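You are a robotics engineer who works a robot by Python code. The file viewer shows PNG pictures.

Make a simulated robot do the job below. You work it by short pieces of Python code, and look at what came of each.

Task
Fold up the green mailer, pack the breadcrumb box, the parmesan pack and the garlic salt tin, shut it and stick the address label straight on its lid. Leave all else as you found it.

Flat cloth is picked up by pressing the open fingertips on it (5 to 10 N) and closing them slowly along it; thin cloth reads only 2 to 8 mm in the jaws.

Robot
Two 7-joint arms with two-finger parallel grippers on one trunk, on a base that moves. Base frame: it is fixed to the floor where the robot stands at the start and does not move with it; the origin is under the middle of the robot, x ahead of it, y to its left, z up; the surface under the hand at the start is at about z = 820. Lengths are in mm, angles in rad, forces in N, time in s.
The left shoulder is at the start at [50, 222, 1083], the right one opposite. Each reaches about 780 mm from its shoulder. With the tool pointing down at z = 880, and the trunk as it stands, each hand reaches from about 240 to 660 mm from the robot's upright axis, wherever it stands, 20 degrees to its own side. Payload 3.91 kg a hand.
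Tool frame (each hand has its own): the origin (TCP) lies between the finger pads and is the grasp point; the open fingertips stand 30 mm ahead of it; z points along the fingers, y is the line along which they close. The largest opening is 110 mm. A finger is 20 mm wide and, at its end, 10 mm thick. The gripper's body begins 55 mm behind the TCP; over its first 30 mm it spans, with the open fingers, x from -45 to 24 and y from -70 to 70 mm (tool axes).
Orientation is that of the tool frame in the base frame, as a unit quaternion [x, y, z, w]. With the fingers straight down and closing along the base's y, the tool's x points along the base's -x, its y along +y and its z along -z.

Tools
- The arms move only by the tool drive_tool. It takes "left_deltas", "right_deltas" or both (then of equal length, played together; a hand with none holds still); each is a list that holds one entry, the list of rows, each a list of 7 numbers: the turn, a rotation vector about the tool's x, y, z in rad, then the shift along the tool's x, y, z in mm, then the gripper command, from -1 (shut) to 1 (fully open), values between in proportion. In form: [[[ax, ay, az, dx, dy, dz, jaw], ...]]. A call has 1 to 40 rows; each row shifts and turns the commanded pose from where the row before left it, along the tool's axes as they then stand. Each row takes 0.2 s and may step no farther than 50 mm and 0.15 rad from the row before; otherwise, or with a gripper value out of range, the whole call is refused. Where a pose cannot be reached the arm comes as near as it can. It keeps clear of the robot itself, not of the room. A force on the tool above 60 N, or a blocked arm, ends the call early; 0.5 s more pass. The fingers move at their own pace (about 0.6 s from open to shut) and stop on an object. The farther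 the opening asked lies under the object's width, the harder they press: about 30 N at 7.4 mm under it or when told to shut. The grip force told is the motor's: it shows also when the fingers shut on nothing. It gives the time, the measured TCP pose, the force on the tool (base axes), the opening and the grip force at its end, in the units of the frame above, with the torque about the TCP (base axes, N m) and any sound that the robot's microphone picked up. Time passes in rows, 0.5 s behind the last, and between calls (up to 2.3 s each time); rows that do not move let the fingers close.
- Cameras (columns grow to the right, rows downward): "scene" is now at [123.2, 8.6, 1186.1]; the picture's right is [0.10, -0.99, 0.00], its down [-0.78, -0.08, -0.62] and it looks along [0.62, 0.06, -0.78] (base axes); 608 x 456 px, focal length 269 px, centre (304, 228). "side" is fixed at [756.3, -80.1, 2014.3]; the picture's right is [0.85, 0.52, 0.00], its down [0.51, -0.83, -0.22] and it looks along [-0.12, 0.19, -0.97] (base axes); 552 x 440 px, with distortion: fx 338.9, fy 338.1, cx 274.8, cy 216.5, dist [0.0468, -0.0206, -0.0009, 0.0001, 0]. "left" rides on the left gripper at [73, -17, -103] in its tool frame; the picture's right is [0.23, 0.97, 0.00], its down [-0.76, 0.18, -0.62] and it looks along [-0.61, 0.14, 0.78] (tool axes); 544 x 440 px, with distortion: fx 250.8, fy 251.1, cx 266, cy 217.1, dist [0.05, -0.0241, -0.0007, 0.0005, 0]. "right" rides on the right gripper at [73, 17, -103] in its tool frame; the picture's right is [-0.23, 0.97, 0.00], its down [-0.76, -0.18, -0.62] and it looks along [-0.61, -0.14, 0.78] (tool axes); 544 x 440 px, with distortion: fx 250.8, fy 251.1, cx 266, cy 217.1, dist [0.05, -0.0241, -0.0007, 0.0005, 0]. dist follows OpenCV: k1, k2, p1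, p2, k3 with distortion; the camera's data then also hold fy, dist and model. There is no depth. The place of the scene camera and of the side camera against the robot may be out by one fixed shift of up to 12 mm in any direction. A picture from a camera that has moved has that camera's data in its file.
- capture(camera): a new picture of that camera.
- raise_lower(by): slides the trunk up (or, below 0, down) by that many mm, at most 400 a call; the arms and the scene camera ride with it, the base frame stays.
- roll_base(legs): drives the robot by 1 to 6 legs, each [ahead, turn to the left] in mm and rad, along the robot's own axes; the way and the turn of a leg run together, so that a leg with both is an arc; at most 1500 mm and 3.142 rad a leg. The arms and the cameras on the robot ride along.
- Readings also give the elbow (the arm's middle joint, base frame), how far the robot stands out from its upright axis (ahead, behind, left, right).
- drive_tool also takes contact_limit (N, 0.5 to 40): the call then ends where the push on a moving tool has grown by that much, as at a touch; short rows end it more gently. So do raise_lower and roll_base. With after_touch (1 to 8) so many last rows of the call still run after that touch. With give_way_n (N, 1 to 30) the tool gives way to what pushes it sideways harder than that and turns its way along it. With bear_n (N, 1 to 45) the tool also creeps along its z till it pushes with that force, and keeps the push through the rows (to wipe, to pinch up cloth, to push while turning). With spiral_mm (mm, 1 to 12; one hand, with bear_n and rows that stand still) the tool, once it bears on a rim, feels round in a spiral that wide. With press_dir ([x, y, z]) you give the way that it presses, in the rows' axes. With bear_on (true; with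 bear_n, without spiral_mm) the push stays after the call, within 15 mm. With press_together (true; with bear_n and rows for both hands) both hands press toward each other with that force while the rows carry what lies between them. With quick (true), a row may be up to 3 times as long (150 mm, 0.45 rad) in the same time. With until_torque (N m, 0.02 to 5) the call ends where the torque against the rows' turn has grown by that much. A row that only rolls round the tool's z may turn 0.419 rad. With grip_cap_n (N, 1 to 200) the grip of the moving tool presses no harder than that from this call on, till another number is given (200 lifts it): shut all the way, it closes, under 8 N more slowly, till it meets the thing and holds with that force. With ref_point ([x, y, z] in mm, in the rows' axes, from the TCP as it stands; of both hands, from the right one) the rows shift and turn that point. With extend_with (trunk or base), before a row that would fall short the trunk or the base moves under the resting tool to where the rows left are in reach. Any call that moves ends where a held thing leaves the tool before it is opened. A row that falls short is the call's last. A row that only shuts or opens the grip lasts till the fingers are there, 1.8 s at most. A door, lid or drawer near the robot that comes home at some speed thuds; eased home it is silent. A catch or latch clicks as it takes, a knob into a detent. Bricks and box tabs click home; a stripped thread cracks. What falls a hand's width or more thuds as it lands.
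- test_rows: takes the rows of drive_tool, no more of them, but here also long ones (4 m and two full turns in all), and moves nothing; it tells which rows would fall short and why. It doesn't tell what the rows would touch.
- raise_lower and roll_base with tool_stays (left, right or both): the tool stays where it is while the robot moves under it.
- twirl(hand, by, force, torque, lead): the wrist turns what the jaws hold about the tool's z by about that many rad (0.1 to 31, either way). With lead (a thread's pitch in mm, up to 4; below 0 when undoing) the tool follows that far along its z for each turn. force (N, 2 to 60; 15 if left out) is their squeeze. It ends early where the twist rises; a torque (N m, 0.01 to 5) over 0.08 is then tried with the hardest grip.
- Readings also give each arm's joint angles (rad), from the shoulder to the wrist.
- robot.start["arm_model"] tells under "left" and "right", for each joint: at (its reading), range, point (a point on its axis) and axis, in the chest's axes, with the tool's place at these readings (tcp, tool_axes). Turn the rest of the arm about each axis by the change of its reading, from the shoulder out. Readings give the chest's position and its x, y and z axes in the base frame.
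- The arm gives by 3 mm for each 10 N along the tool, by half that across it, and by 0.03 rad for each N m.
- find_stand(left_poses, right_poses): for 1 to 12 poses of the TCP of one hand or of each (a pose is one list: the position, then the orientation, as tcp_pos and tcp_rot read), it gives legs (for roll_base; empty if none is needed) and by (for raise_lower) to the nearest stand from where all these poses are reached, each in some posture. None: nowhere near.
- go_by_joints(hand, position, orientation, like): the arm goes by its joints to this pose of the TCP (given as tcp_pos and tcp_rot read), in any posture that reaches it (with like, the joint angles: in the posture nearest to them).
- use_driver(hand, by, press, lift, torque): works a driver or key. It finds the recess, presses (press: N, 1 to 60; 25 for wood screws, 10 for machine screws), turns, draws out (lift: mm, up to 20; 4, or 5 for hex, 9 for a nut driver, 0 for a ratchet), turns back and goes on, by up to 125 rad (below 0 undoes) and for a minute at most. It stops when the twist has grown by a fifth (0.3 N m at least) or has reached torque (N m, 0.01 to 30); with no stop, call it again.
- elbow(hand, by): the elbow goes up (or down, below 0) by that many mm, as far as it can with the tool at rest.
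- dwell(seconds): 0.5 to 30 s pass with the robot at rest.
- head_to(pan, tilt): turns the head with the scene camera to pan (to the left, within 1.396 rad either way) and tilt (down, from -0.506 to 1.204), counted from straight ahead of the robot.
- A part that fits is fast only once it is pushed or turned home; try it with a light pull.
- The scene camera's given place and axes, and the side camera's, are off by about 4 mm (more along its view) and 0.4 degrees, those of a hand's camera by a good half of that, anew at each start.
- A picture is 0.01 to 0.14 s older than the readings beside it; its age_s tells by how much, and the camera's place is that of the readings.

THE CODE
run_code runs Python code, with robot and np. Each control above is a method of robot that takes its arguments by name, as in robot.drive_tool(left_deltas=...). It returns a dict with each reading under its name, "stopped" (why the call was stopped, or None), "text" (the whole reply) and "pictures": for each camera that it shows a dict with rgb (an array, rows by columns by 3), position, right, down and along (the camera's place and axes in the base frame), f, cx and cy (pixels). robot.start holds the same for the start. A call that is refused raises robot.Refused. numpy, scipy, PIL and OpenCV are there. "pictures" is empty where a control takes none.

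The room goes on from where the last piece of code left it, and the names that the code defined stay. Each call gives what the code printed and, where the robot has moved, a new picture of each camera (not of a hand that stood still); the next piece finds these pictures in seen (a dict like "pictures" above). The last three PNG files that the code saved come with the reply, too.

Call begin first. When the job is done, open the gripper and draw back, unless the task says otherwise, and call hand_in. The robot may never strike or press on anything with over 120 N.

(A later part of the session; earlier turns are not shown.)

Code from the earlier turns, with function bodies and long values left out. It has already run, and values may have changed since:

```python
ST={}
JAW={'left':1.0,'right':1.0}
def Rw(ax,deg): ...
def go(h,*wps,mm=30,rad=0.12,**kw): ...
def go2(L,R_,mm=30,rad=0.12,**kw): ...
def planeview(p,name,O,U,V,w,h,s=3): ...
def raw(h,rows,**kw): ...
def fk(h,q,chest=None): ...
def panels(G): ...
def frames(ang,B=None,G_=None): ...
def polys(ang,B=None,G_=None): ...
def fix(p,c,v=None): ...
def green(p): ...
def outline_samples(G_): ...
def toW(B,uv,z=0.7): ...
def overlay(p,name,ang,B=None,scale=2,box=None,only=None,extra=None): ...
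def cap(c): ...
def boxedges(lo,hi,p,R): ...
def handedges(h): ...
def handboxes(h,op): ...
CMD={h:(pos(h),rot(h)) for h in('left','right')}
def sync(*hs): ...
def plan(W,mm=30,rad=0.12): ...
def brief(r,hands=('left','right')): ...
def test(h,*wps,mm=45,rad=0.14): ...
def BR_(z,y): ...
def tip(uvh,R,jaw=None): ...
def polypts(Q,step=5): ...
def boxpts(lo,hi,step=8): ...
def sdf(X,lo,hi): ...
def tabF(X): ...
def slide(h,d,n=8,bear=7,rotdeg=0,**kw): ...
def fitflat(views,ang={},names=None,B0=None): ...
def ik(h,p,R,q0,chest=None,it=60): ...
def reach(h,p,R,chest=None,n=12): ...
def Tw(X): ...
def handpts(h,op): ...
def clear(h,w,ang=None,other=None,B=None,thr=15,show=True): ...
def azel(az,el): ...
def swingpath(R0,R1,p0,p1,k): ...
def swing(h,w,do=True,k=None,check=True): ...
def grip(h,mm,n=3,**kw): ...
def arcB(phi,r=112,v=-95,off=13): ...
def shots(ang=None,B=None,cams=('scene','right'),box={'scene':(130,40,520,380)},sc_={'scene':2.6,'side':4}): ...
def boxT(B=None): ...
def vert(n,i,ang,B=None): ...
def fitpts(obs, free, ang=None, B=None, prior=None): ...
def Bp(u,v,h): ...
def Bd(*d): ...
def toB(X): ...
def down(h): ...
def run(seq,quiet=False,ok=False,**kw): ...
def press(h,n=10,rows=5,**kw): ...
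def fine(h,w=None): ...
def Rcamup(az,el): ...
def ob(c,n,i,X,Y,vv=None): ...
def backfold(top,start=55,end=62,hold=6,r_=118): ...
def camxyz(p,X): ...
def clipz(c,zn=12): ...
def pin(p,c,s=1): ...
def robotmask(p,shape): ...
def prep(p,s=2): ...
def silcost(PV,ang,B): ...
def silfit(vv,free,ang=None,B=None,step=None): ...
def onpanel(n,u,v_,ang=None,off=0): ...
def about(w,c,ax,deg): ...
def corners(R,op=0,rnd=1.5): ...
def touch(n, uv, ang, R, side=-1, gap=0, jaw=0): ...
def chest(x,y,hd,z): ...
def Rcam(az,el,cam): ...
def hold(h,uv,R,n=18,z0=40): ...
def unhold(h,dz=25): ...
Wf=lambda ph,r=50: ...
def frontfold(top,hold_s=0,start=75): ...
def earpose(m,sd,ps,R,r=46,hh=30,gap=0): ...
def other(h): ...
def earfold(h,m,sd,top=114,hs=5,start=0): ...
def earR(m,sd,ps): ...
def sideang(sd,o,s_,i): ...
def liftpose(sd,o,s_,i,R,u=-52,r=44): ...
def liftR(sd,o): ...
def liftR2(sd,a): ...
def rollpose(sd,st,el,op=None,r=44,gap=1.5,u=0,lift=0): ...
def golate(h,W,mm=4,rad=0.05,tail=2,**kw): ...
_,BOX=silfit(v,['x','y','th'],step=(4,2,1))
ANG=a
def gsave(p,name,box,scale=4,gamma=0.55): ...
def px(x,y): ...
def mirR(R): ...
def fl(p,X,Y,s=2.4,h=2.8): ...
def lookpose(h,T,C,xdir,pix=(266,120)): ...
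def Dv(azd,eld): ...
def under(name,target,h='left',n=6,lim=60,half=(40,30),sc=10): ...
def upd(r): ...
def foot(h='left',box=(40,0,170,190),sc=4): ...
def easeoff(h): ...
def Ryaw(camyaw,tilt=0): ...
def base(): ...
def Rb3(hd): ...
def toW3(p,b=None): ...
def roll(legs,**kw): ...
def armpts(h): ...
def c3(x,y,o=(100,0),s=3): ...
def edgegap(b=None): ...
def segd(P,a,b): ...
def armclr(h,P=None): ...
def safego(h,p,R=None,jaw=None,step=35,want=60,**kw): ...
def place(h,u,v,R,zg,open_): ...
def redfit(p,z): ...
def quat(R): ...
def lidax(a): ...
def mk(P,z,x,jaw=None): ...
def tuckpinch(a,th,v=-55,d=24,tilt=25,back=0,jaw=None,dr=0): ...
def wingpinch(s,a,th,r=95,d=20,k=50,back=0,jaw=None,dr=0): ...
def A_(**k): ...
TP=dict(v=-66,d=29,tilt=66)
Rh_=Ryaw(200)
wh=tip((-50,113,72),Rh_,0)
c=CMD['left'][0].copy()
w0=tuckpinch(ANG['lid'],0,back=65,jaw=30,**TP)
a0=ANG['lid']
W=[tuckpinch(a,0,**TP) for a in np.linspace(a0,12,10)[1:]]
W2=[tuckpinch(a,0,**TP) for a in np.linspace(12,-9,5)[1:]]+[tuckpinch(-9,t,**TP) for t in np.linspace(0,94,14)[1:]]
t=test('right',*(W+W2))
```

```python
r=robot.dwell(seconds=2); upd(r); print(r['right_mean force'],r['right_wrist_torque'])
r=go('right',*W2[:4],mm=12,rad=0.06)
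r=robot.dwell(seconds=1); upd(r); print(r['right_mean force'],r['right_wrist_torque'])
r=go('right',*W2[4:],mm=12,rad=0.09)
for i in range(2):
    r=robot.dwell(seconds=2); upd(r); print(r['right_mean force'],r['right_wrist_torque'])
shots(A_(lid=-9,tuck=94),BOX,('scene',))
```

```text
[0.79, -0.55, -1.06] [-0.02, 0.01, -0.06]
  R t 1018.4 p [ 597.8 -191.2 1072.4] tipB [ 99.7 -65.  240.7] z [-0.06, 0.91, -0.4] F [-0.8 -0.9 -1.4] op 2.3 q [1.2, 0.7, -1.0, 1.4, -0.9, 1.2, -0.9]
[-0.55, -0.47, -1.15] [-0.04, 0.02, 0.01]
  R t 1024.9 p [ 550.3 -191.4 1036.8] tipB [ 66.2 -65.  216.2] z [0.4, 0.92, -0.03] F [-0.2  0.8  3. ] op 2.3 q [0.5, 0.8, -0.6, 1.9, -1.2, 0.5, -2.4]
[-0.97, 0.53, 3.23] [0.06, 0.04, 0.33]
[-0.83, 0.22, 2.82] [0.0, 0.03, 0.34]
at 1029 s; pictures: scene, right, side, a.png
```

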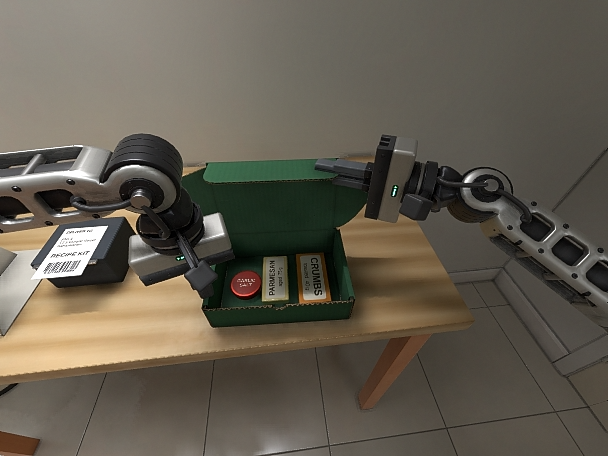

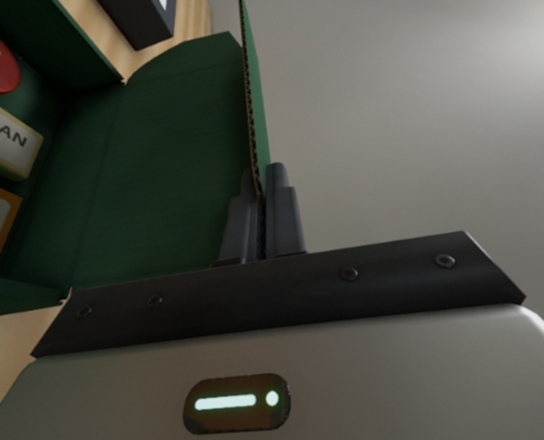

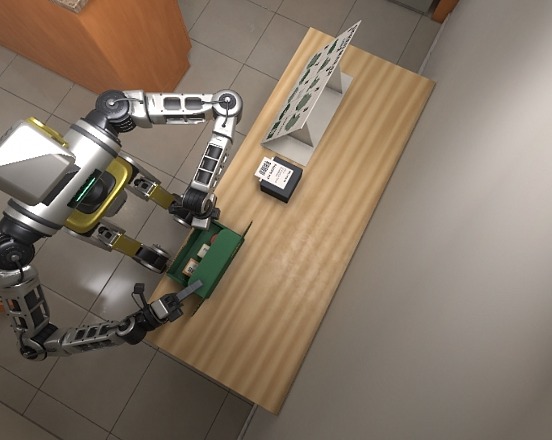

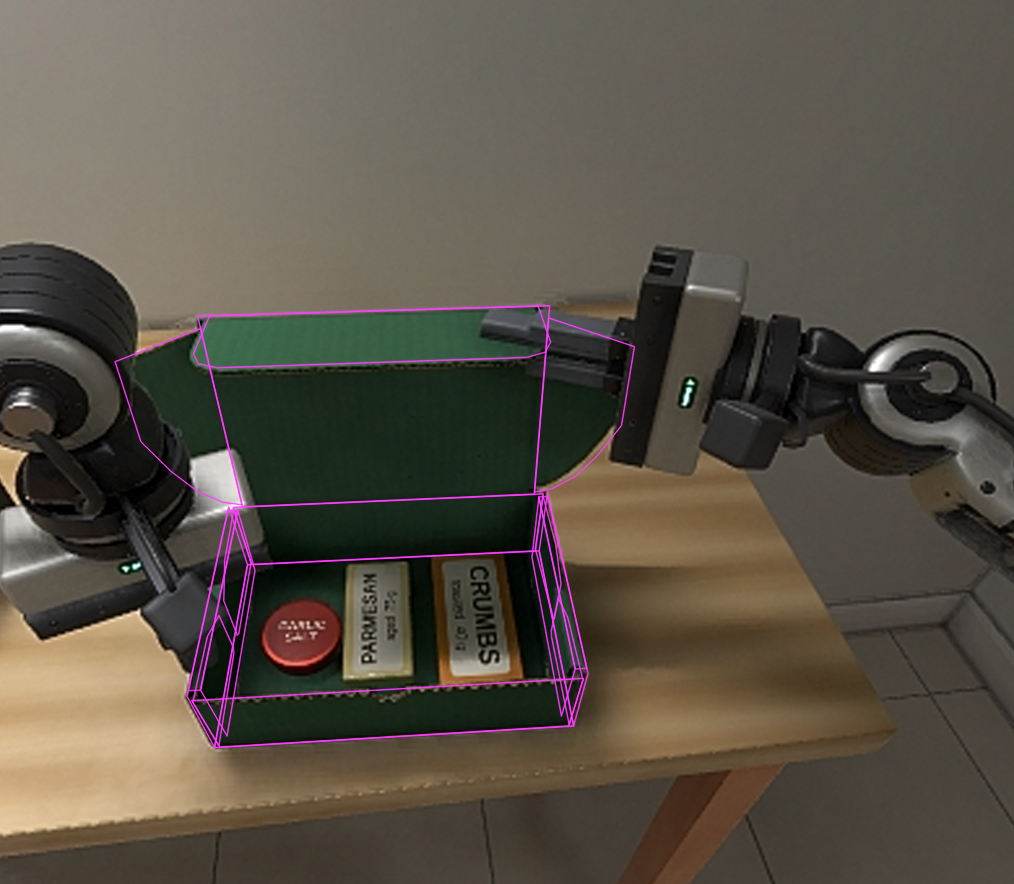

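```python
go('right',*[tuckpinch(-9,t,**TP) for t in (86,78,70)],mm=12,rad=0.09)
r=robot.dwell(seconds=1); upd(r); print(r['right_mean force'],r['right_wrist_torque'])
grip('right',40,n=4,grip_cap_n=200)
go('right',tuckpinch(-9,70,back=75,**TP),mm=15)
ps=cap('scene'); pr=cap('right'); pside=cap('side')
a_,b_=silfit({'scene':ps,'right':pr,'side':pside},['lid','tuck'],A_(lid=-9,tuck=70))
ANG.update(a_)
shots(ANG,BOX,('scene','right'))
```

```text
R t 1030.5 p [ 554.  -190.1 1051.4] tipB [ 68.5 -63.8 225.8] z [0.35, 0.91, -0.2] F [0.  1.3 0.4] op 2.3 q [0.8, 0.9, -0.8, 1.9, -1.2, 0.6, -1.8]
   off target right [-2.2  2.2 -1.2] deg 0.3
[-0.43, 0.19, -0.86] [-0.08, 0.03, -0.08]
  R t 1032.6 p [ 554.9 -190.7 1050.5] tipB [ 69.4 -64.4 224.9] z [0.36, 0.91, -0.2] F [-0.1  0.9  0.9] op 40.3 q [0.8, 0.9, -0.8, 1.9, -1.2, 0.6, -1.8]
   off target right [-1.3  1.6 -2.1] deg 0.2
  R t 1034.2 p [ 530.  -259.9 1066.5] tipB [  44.4 -133.6  240.9] z [0.36, 0.91, -0.2] F [ 0.9  0.1 -0.2] op 40.3 q [0.6, 1.1, -0.6, 2.0, -1.0, 0.7, -2.0]
silfit {'lid': -7.0, 'tuck': 86.0} 54373
at 1034 s; pictures: scene, right, side, a.png, b.png
```

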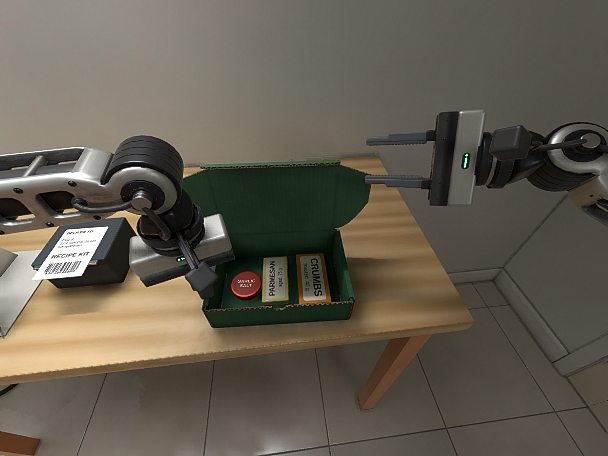

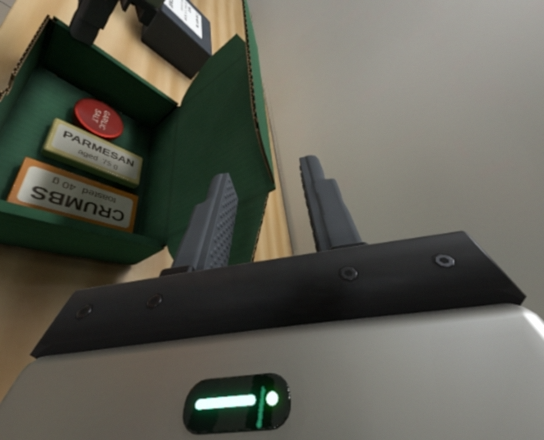

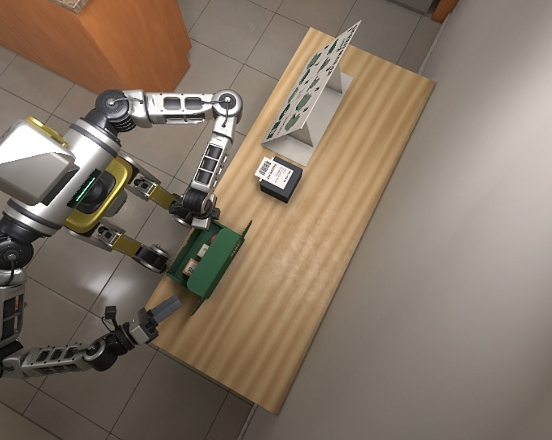

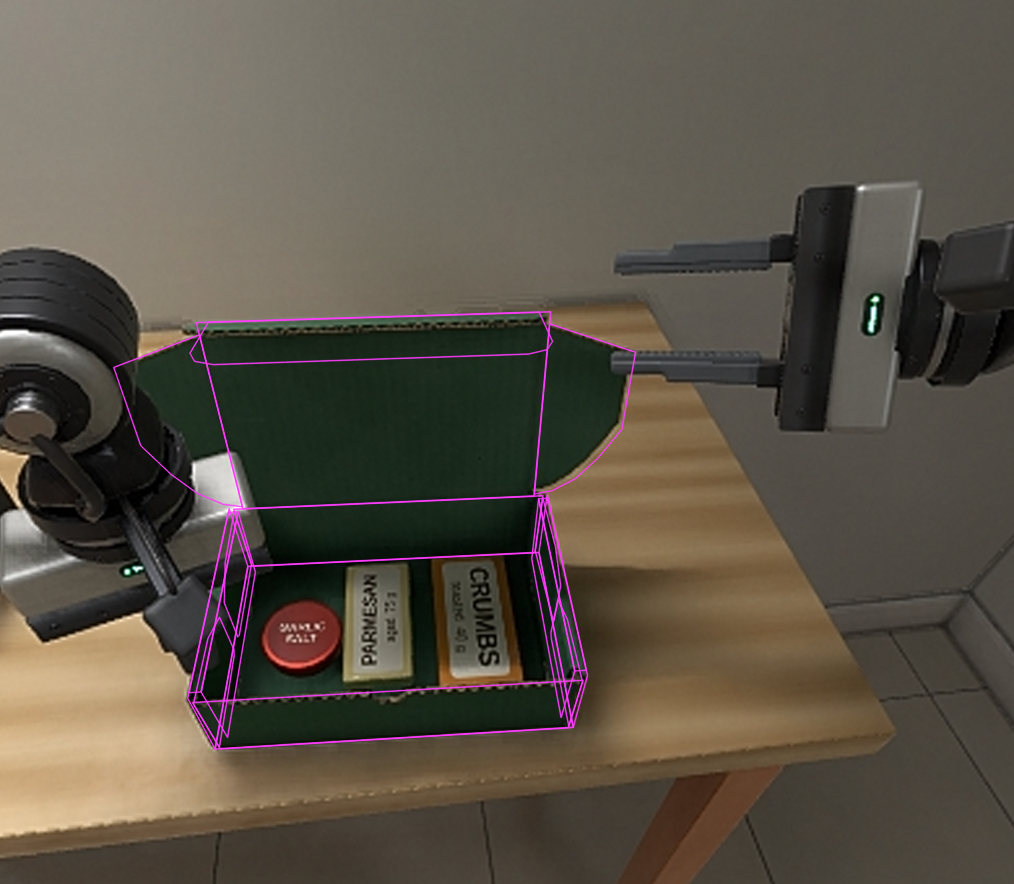

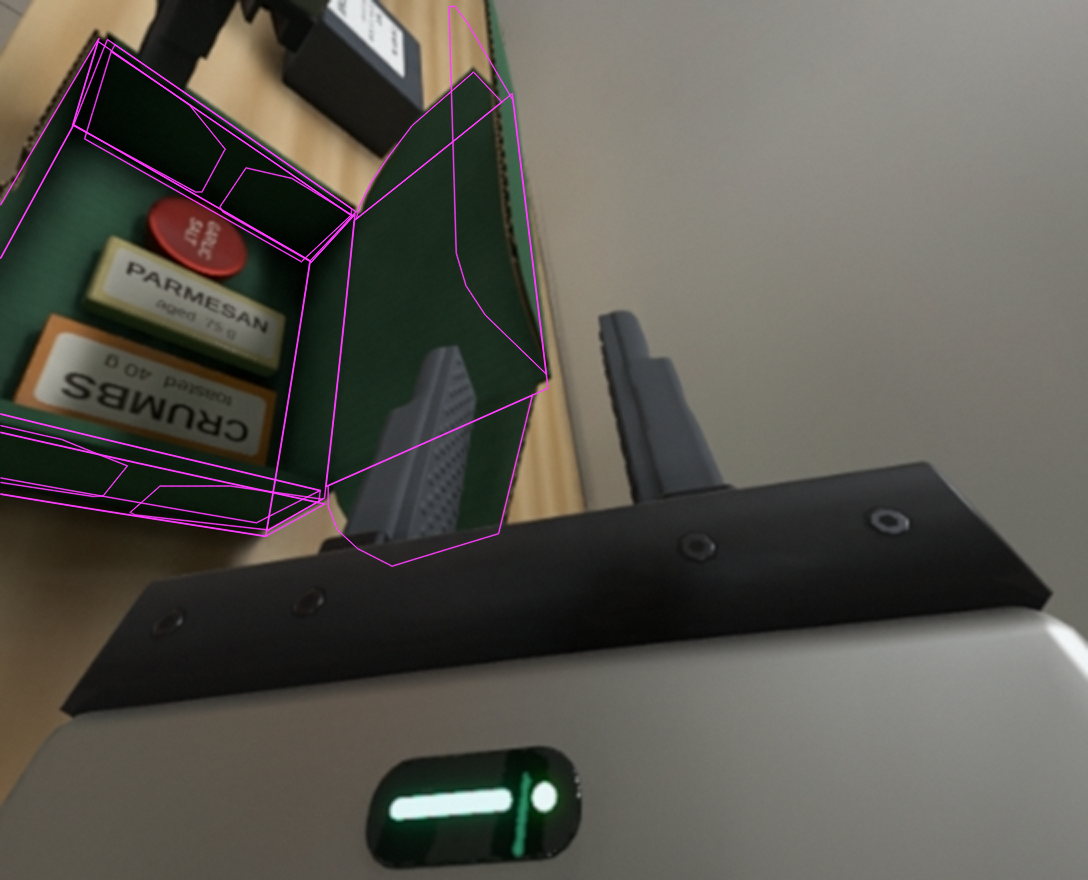

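```python
ANG.update(tuck=72,lid=-7,wl=0,wr=2)
unhold('left',30)
go('left',(Bp(-40,200,200),None,None),quiet=True)
wl0=wingpinch(1,-7,0,back=70,jaw=30); wr0=wingpinch(-1,-7,0,back=70,jaw=30)
clear('left',wl0,ANG,thr=40); clear('right',wr0,ANG,thr=40)
swing('left',(wl0[0]+Bd(-30,10,10),wl0[1],30)); print(armclr('left'))
go('right',(CMD['right'][0]+Bd(0,-40,0),None,None),quiet=True)
swing('right',(wr0[0]+Bd(-30,-10,10),wr0[1],30))
go2([wl0],[wr0]); print(armclr('left'))
shots(ANG,BOX,('scene','left','right'))
```

```text
off target left [ 1.3  1.7 -6.3] deg 0.4
   clr l [ 90.4 180.6 207.7] tip/wl:31
   clr r [  90.4 -180.6  207.7] tip/wr:30
  L t 1039.3 p [ 557.   115.  1054.4] tipB [ 59.  190.9 215.6] z [-0.08, -0.77, -0.64] F [-0.1 -0.8 -0.4] op 30.4 q [1.4, 1.0, -1.2, 1.5, -0.8, 1.4, -1.1]
   off target left [-1.3  0.3 -2.2] deg 0.4
{'up': 205, 'el': 195, 'fore': 85, 'hand': 82}
   off target right [ 1.2  2.3 -1. ] deg 0.2
  R t 1042.7 p [ 560.9 -311.9 1056. ] tipB [  62.3 -190.1  217.1] z [-0.07, 0.76, -0.64] F [ 0.3  0.1 -0.4] op 30.0 q [1.2, 0.9, -0.9, 1.5, -1.0, 1.5, -1.0]
  L t 1043.6 p [ 585.5  104.  1045.2] tipB [ 87.6 179.9 206.4] z [-0.07, -0.77, -0.64] F [1.  0.1 0. ] op 30.4 q [1.4, 0.9, -1.2, 1.3, -0.9, 1.5, -1.1]
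  R t 1043.6 p [ 588.5 -300.9 1046.9] tipB [  89.9 -179.1  208. ] z [-0.08, 0.77, -0.64] F [ 0.4  0.3 -0.1] op 30.0 q [1.2, 0.8, -1.0, 1.3, -1.1, 1.5, -1.0]
   off target left [-2.8 -0.8 -1.4] deg 0.1
{'up': 185, 'el': 175, 'fore': 80, 'hand': 87}
at 1044 s; pictures: scene, right, left, side, a.png, b.png, c.png
```

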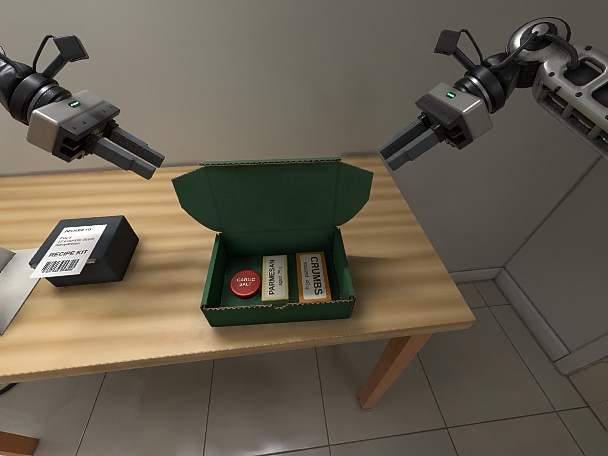

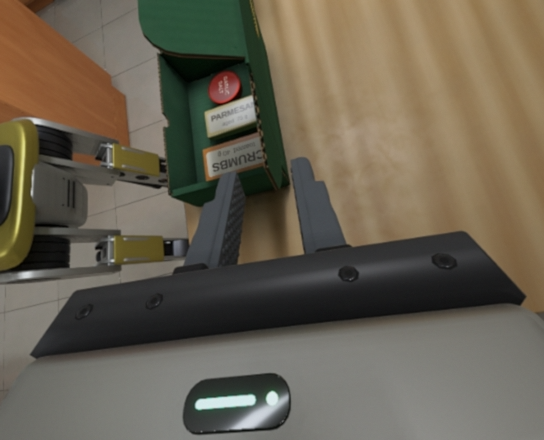

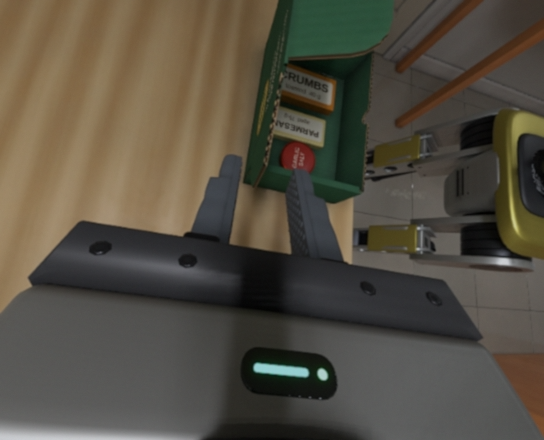

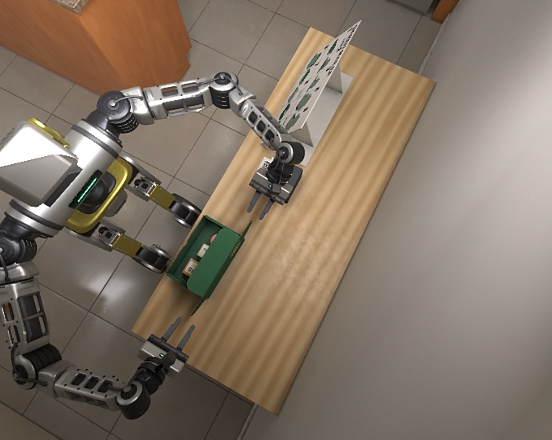

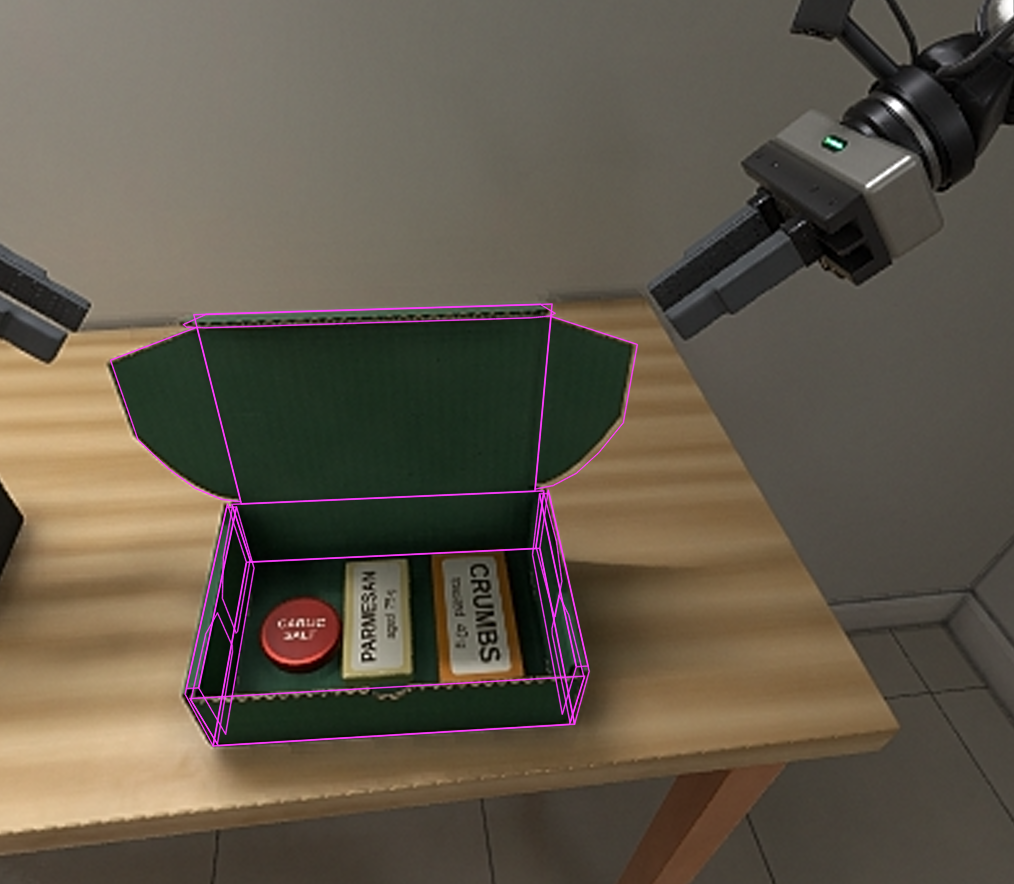

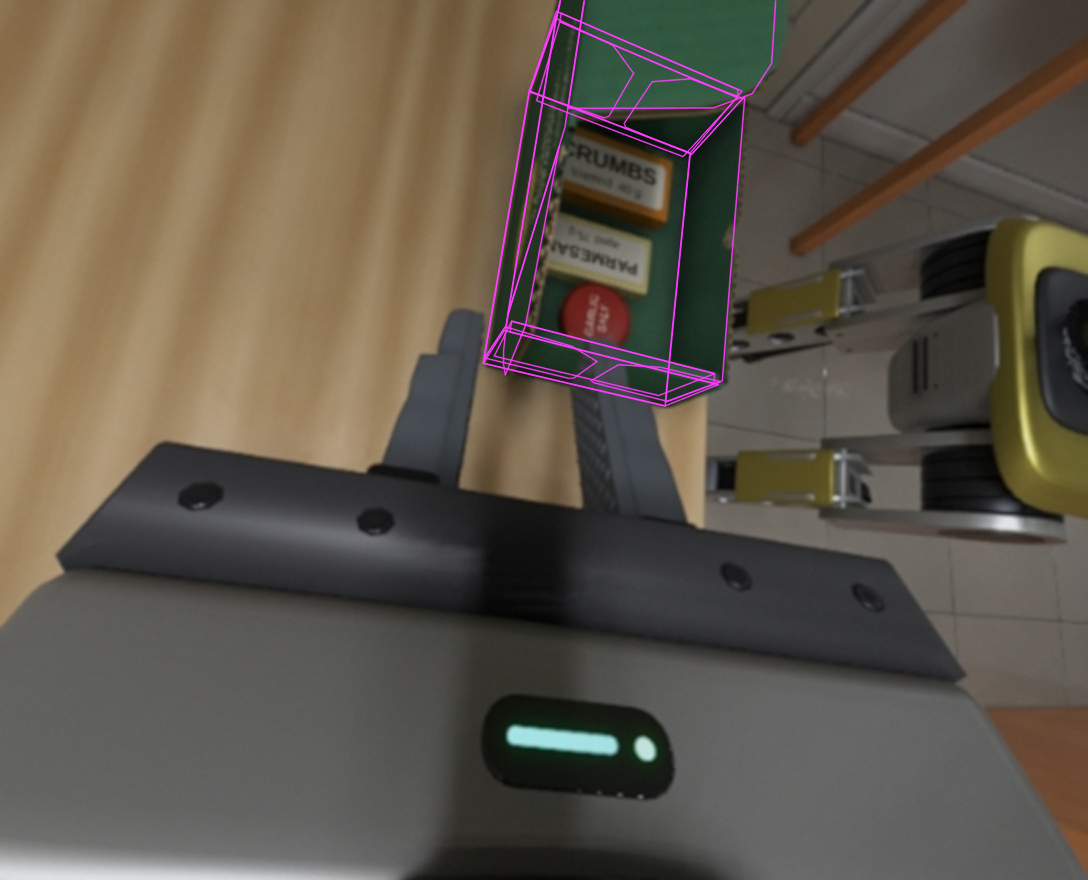

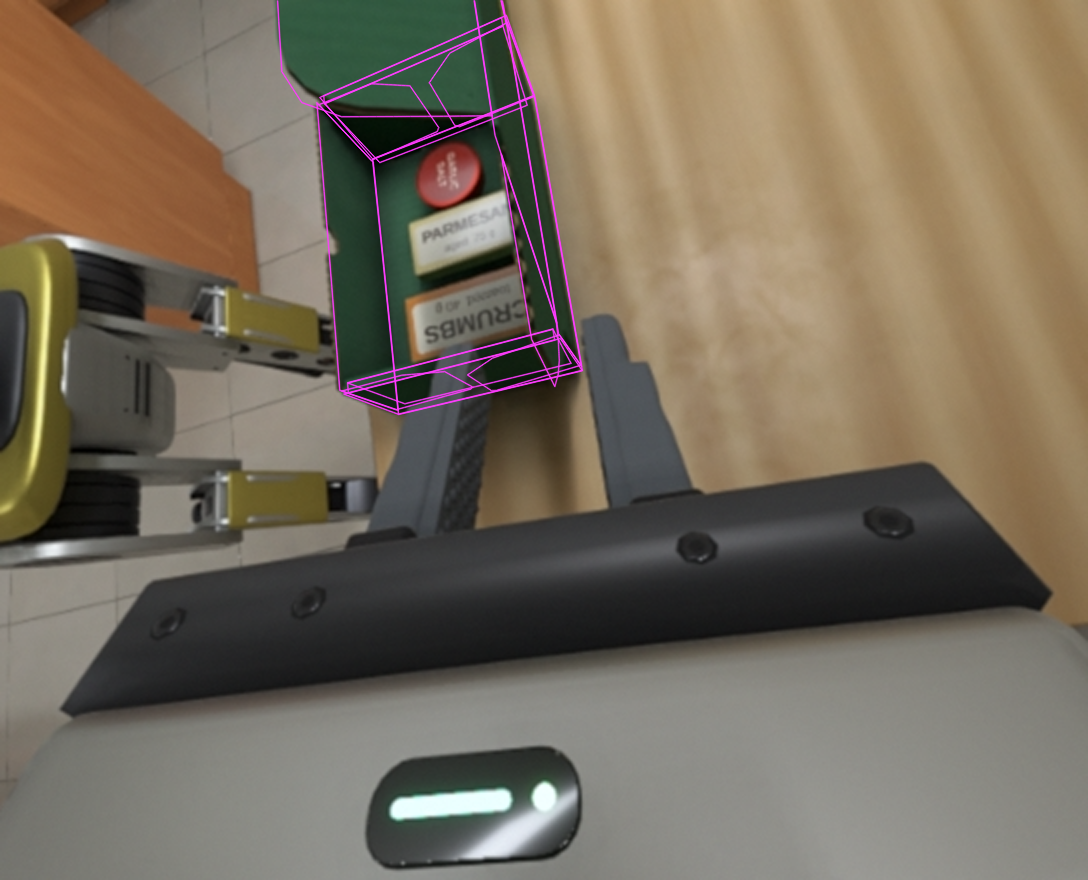

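```python
BOX['y']=-98.0
def wpath(s):
    return [wingpinch(s,-7,0)]+[wingpinch(s,-7,t) for t in np.linspace(0,93,15)[1:]]+[wingpinch(s,a,93) for a in np.linspace(-7,43,9)[1:]]+[wingpinch(s,43,93,back=75)]
for s,h in ((1,'left'),(-1,'right')):
    t=test(h,*wpath(s))
```

```text
test left 26 : left hand would fall short: row 22, 23, 24, 25, 26 (row 22: joint 3, 5 at its end (1 is at the shoulder); short by 5.0 mm and 0.035 rad; no clear posture reaches the last pose from here; it does with the base -100.0 mm ahead and 0.0 to the left; it does with the tool turned by [-0.017, -0.349, 0.384] rad about the base axes; with extend_with the robot looks for a place from which the rows are in reach)
test right 26 : right hand would fall short: row 23, 24, 25, 26 (row 23: joint 3, 6 at its end (1 is at the shoulder); short by 10.0 mm and 0.087 rad; no clear posture reaches the last pose from here; it does with the base -100.0 mm ahead and 0.0 to the left; it does with the tool turned by [-0.035, -0.017, 0.524] rad about the base axes; with extend_with the robot looks for a place from which the rows are in reach)
at 1044 s; pictures: scene, side
```

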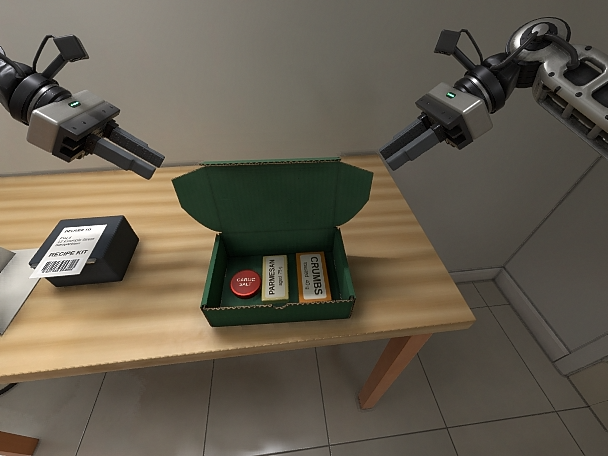

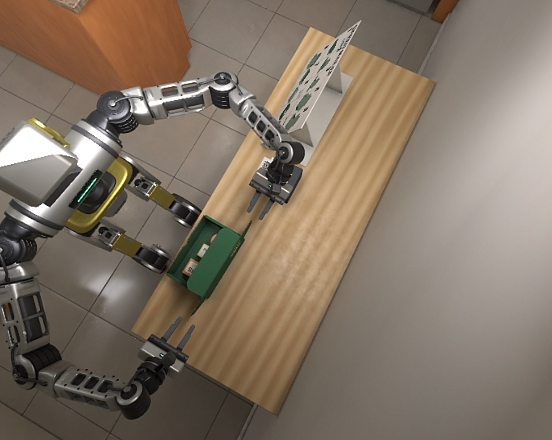

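```python
go2([wingpinch(1,-7,0,back=50)],[wingpinch(-1,-7,0,back=50)])
upd(robot.raise_lower(by=-70,tool_stays='both')); sync()
roll([[-62,0]],tool_stays='both')
print(ST['chest position'],armclr('left'),ST['left_joint angles'],ST['right_joint angles'])
for s,h in ((1,'left'),(-1,'right')):
    t=test(h,*wpath(s))
```

```text
L t 1044.3 p [ 586.6   90.9 1032.5] tipB [ 88.8 165.7 193.7] z [-0.07, -0.77, -0.64] F [ 0.  -0.1 -0.1] op 30.4 q [1.4, 0.9, -1.3, 1.3, -0.9, 1.4, -1.1]
  R t 1044.3 p [ 586.6 -285.  1032.2] tipB [  88.1 -164.2  193.3] z [-0.07, 0.76, -0.64] F [0.1 0.1 0.5] op 30.0 q [1.2, 0.8, -1.0, 1.4, -1.1, 1.5, -1.0]
base [19.5, -108.4, -0.006] stopped None L [ 585.   89. 1033.] R [ 587. -285. 1033.] out [633.0, 293.0, 451.0, 434.0]
[18.6, -110.8, 1078.4] {'up': 187, 'el': 177, 'fore': 93, 'hand': 93} [1.581, 0.642, -1.26, 0.871, -0.899, 1.639, -1.159] [1.484, 0.557, -1.014, 0.887, -1.094, 1.682, -1.072]
test left 26 : left hand would fall short: row 23, 24, 26 (row 23: joint 3, 5 at its end (1 is at the shoulder); short by 5.0 mm and 0.035 rad; another posture of the arm reaches the last pose; with extend_with the robot looks for a place from which the rows are in reach)
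test right 26 : right hand would fall short: row 24, 25, 26 (row 24: joint 3, 5 at its end (1 is at the shoulder); short by 3.0 mm and 0.017 rad; another posture of the arm reaches the last pose; with extend_with the robot looks for a place from which the rows are in reach)
at 1048 s; pictures: scene, right, left, side
```

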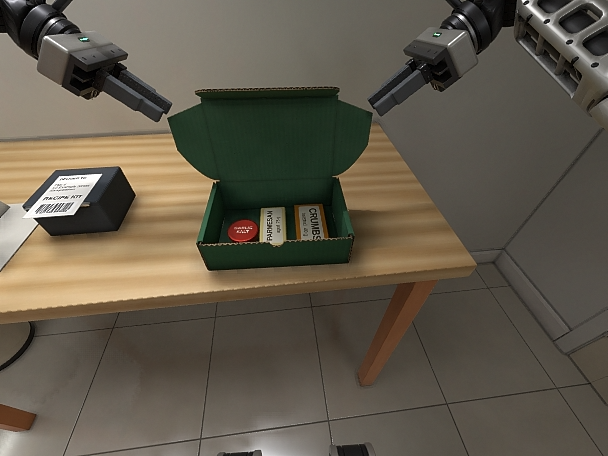

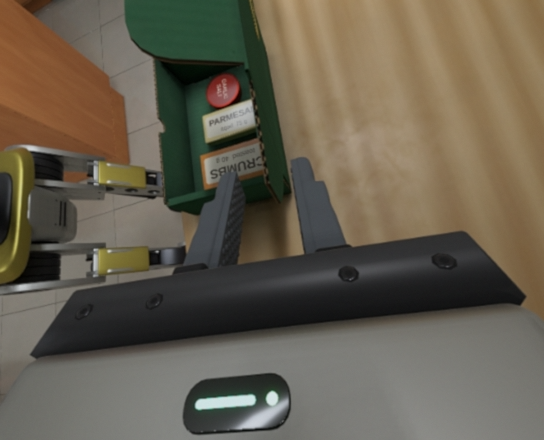

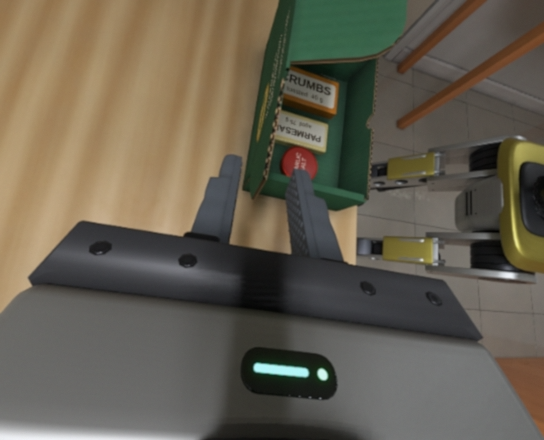

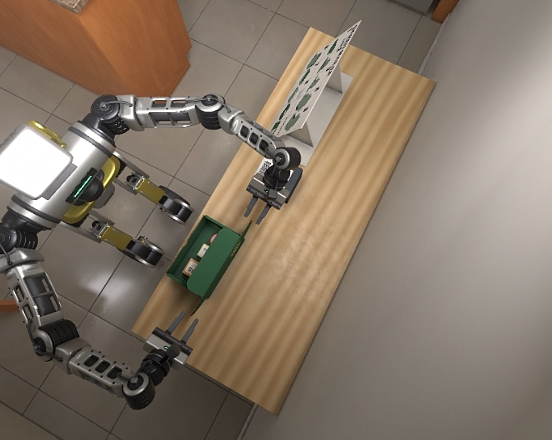

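```python
upd(robot.raise_lower(by=-65,tool_stays='both')); sync()
print(ST['chest position'],armclr('left'),ST['left_joint angles'],ST['right_joint angles'],ST['left_elbow'])
for s,h in ((1,'left'),(-1,'right')):
    t=test(h,*wpath(s))
```

```text
[19.9, -109.5, 1014.3] {'up': 177, 'el': 167, 'fore': 92, 'hand': 91} [1.71, 0.574, -1.243, 0.74, -0.899, 1.754, -1.107] [1.63, 0.494, -1.004, 0.759, -1.089, 1.782, -1.026] [325.3, 258.1, 1056.2]
test left 26 : left hand would fall short: row 26 (row 26: joint 4, 6 at its end (1 is at the shoulder); short by 40.0 mm and 0.0 rad; the last pose is in reach with the trunk moved by 50.0 mm; with extend_with the robot looks for a place from which the rows are in reach)
test right 26 : right hand would fall short: row 26 (row 26: joint 4, 6 at its end (1 is at the shoulder); short by 18.0 mm and 0.0 rad; the last pose is in reach with the trunk moved by 50.0 mm; with extend_with the robot looks for a place from which the rows are in reach)
at 1050 s; pictures: scene, side
```

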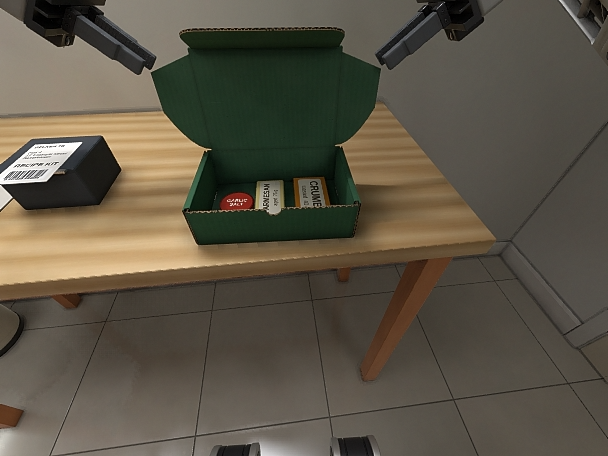

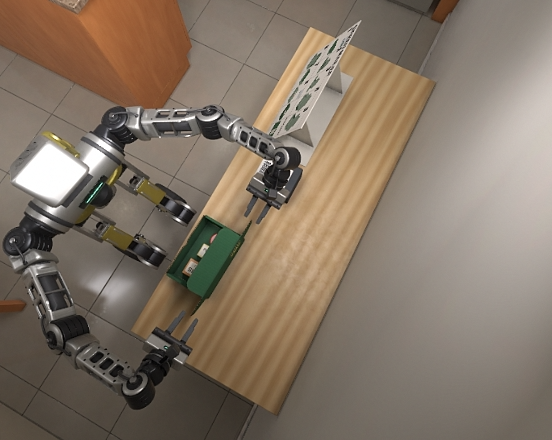

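```python
r=go2([wingpinch(1,-7,1,back=25),wingpinch(1,-7,1)],[wingpinch(-1,-7,1,back=25),wingpinch(-1,-7,1)],mm=10,contact_limit=3)
fine('left'); fine('right')
def grip2(mm,n=6,**kw):
    j=max(-1,min(1,mm/55-1)); rows=[[[0,0,0,0,0,0,j]]*n]
    r=robot.drive_tool(left_deltas=rows,right_deltas=rows,**kw); upd(r); JAW['left']=JAW['right']=j
    print('openings',r['left_opening'],r['right_opening'],'F',r.get('left_mean force'),r.get('right_mean force'),r['stopped']); return r
r=grip2(0,n=7,grip_cap_n=22)
assert r['left_opening']>1.2 and r['right_opening']>1.2
ts=np.linspace(0,50,9)[1:]
r=go2([wingpinch(1,-7,t,dr=-1) for t in ts],[wingpinch(-1,-7,t,dr=-1) for t in ts],mm=10,rad=0.06)
shots(A_(wl=50,wr=50),BOX,('scene',),box={'scene':(120,0,450,270)})
```

```text
L t 1052.2 p [ 582.9   51.2 1000.7] tipB [ 85.4 126.  161.9] z [-0.06, -0.77, -0.64] F [-0.3 -1.   0.3] op 30.4 q [1.6, 0.6, -1.2, 0.9, -0.9, 1.6, -1.0]
  R t 1052.2 p [ 583.8 -248.1 1001.9] tipB [  85.7 -127.2  163.1] z [-0.06, 0.77, -0.64] F [-0.2 -0.4  0.5] op 30.0 q [1.5, 0.5, -1.0, 0.9, -1.1, 1.6, -1.0]
  L t 1053.1 p [ 584.    51.9 1003.6] tipB [ 86.5 126.7 164.8] z [-0.06, -0.77, -0.64] F [1.4 0.5 0.2] op 30.4 q [1.6, 0.6, -1.2, 0.9, -0.9, 1.6, -1.0]
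  R t 1054.1 p [ 582.1 -246.6 1000.4] tipB [  84.  -125.7  161.5] z [-0.06, 0.77, -0.64] F [ 0.9  0.  -0.8] op 30.0 q [1.5, 0.5, -1.0, 0.9, -1.1, 1.6, -0.9]
openings 2.5 2.1 F [-0.17, -0.16, 0.19] [0.06, -0.12, -0.2] None
  L t 1060.4 p [ 550.4   36.1 1008. ] tipB [ 70.  119.2 167.2] z [0.51, -0.49, -0.7] F [-1.3  0.5  4.1] op 2.5 q [1.8, 0.9, -1.5, 1.8, -1.5, 1.0, 0.2]
  R t 1060.4 p [ 550.1 -232.2 1003.7] tipB [  69.2 -119.5  162.9] z [0.51, 0.5, -0.7] F [-0.2 -0.5 -1.5] op 2.1 q [1.6, 0.8, -1.2, 1.7, -1.6, 1.2, 0.3]
   off target left [-0.1 -0.6  3.4] deg 0.3
at 1060 s; pictures: scene, right, left, side, a.png
```

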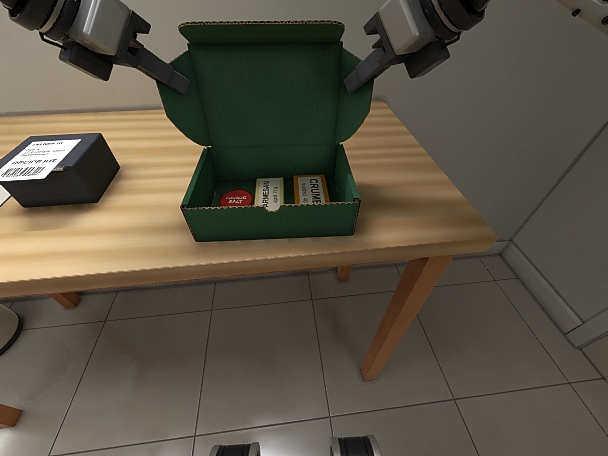

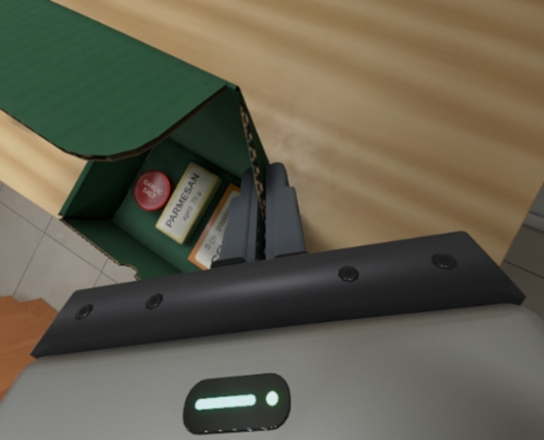

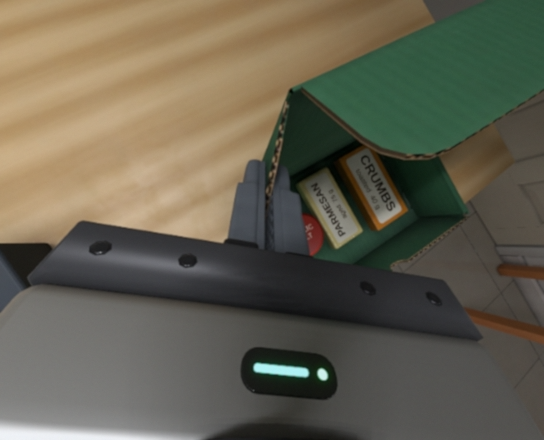

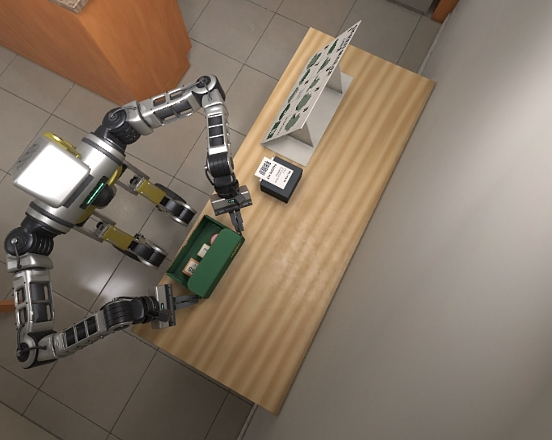

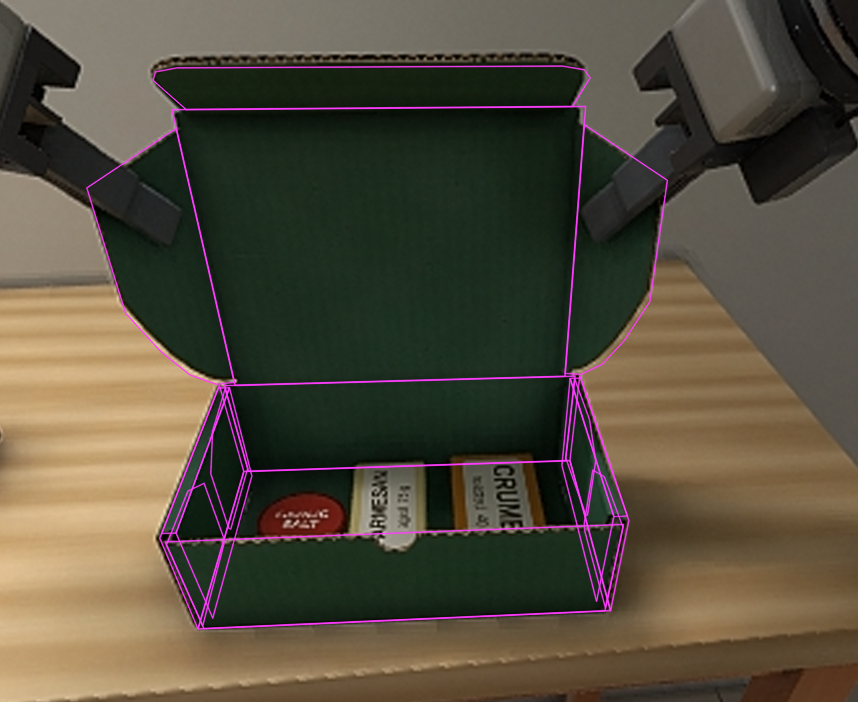

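```python
ANG['tuck']=68
ts=np.linspace(50,95,8)[1:]
r=go2([wingpinch(1,-7,t,dr=0.5) for t in ts],[wingpinch(-1,-7,t,dr=-1) for t in ts],mm=10,rad=0.06)
As=np.linspace(-7,14,5)[1:]
tl=test('left',*[wingpinch(1,a,95) for a in np.linspace(-7,43,9)[1:]]); tr=test('right',*[wingpinch(-1,a,95) for a in np.linspace(-7,43,9)[1:]])
r=go2([wingpinch(1,a,95,dr=0) for a in As],[wingpinch(-1,a,95,dr=-1) for a in As],mm=8,rad=0.05)
shots(A_(wl=95,wr=95,lid=14),BOX,('scene',),box={'scene':(120,0,450,270)})
gsave(cap('scene'),'b.png',(150,40,400,260),4,0.6)
```

```text
L t 1063.6 p [ 540.5    3.1 1009. ] tipB [ 65.3 102.8 167.6] z [0.69, 0.06, -0.72] F [ 0.9 -2.9  0.3] op 2.5 q [2.0, 0.6, -1.6, 1.8, -1.9, 1.5, 1.4]
  R t 1063.6 p [ 540.6 -199.4 1005. ] tipB [  65.1 -103.2  163.6] z [0.69, -0.06, -0.72] F [ 0.5  3.9 -0.5] op 2.1 q [1.8, 0.5, -1.4, 1.8, -2.1, 1.7, 1.3]
   off target left [-0.4 -2.2  1.8] deg 0.5
test left 8 : every row is in reach
test right 8 : every row is in reach
  L t 1065.7 p [501.2   5.6 989.4] tipB [ 32.4 105.2 156.8] z [0.9, 0.06, -0.43] F [-0.9 -4.2 -0.3] op 2.5 q [2.0, 0.7, -1.7, 2.2, -2.4, 1.5, 1.7]
  R t 1065.7 p [ 501.1 -199.8  987.6] tipB [  31.9 -103.6  155. ] z [0.9, -0.06, -0.43] F [0.1 3.8 0.6] op 2.1 q [1.7, 0.6, -1.5, 2.2, -2.5, 1.7, 1.6]
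at 1066 s; pictures: scene, right, left, side, a.png, b.png
```

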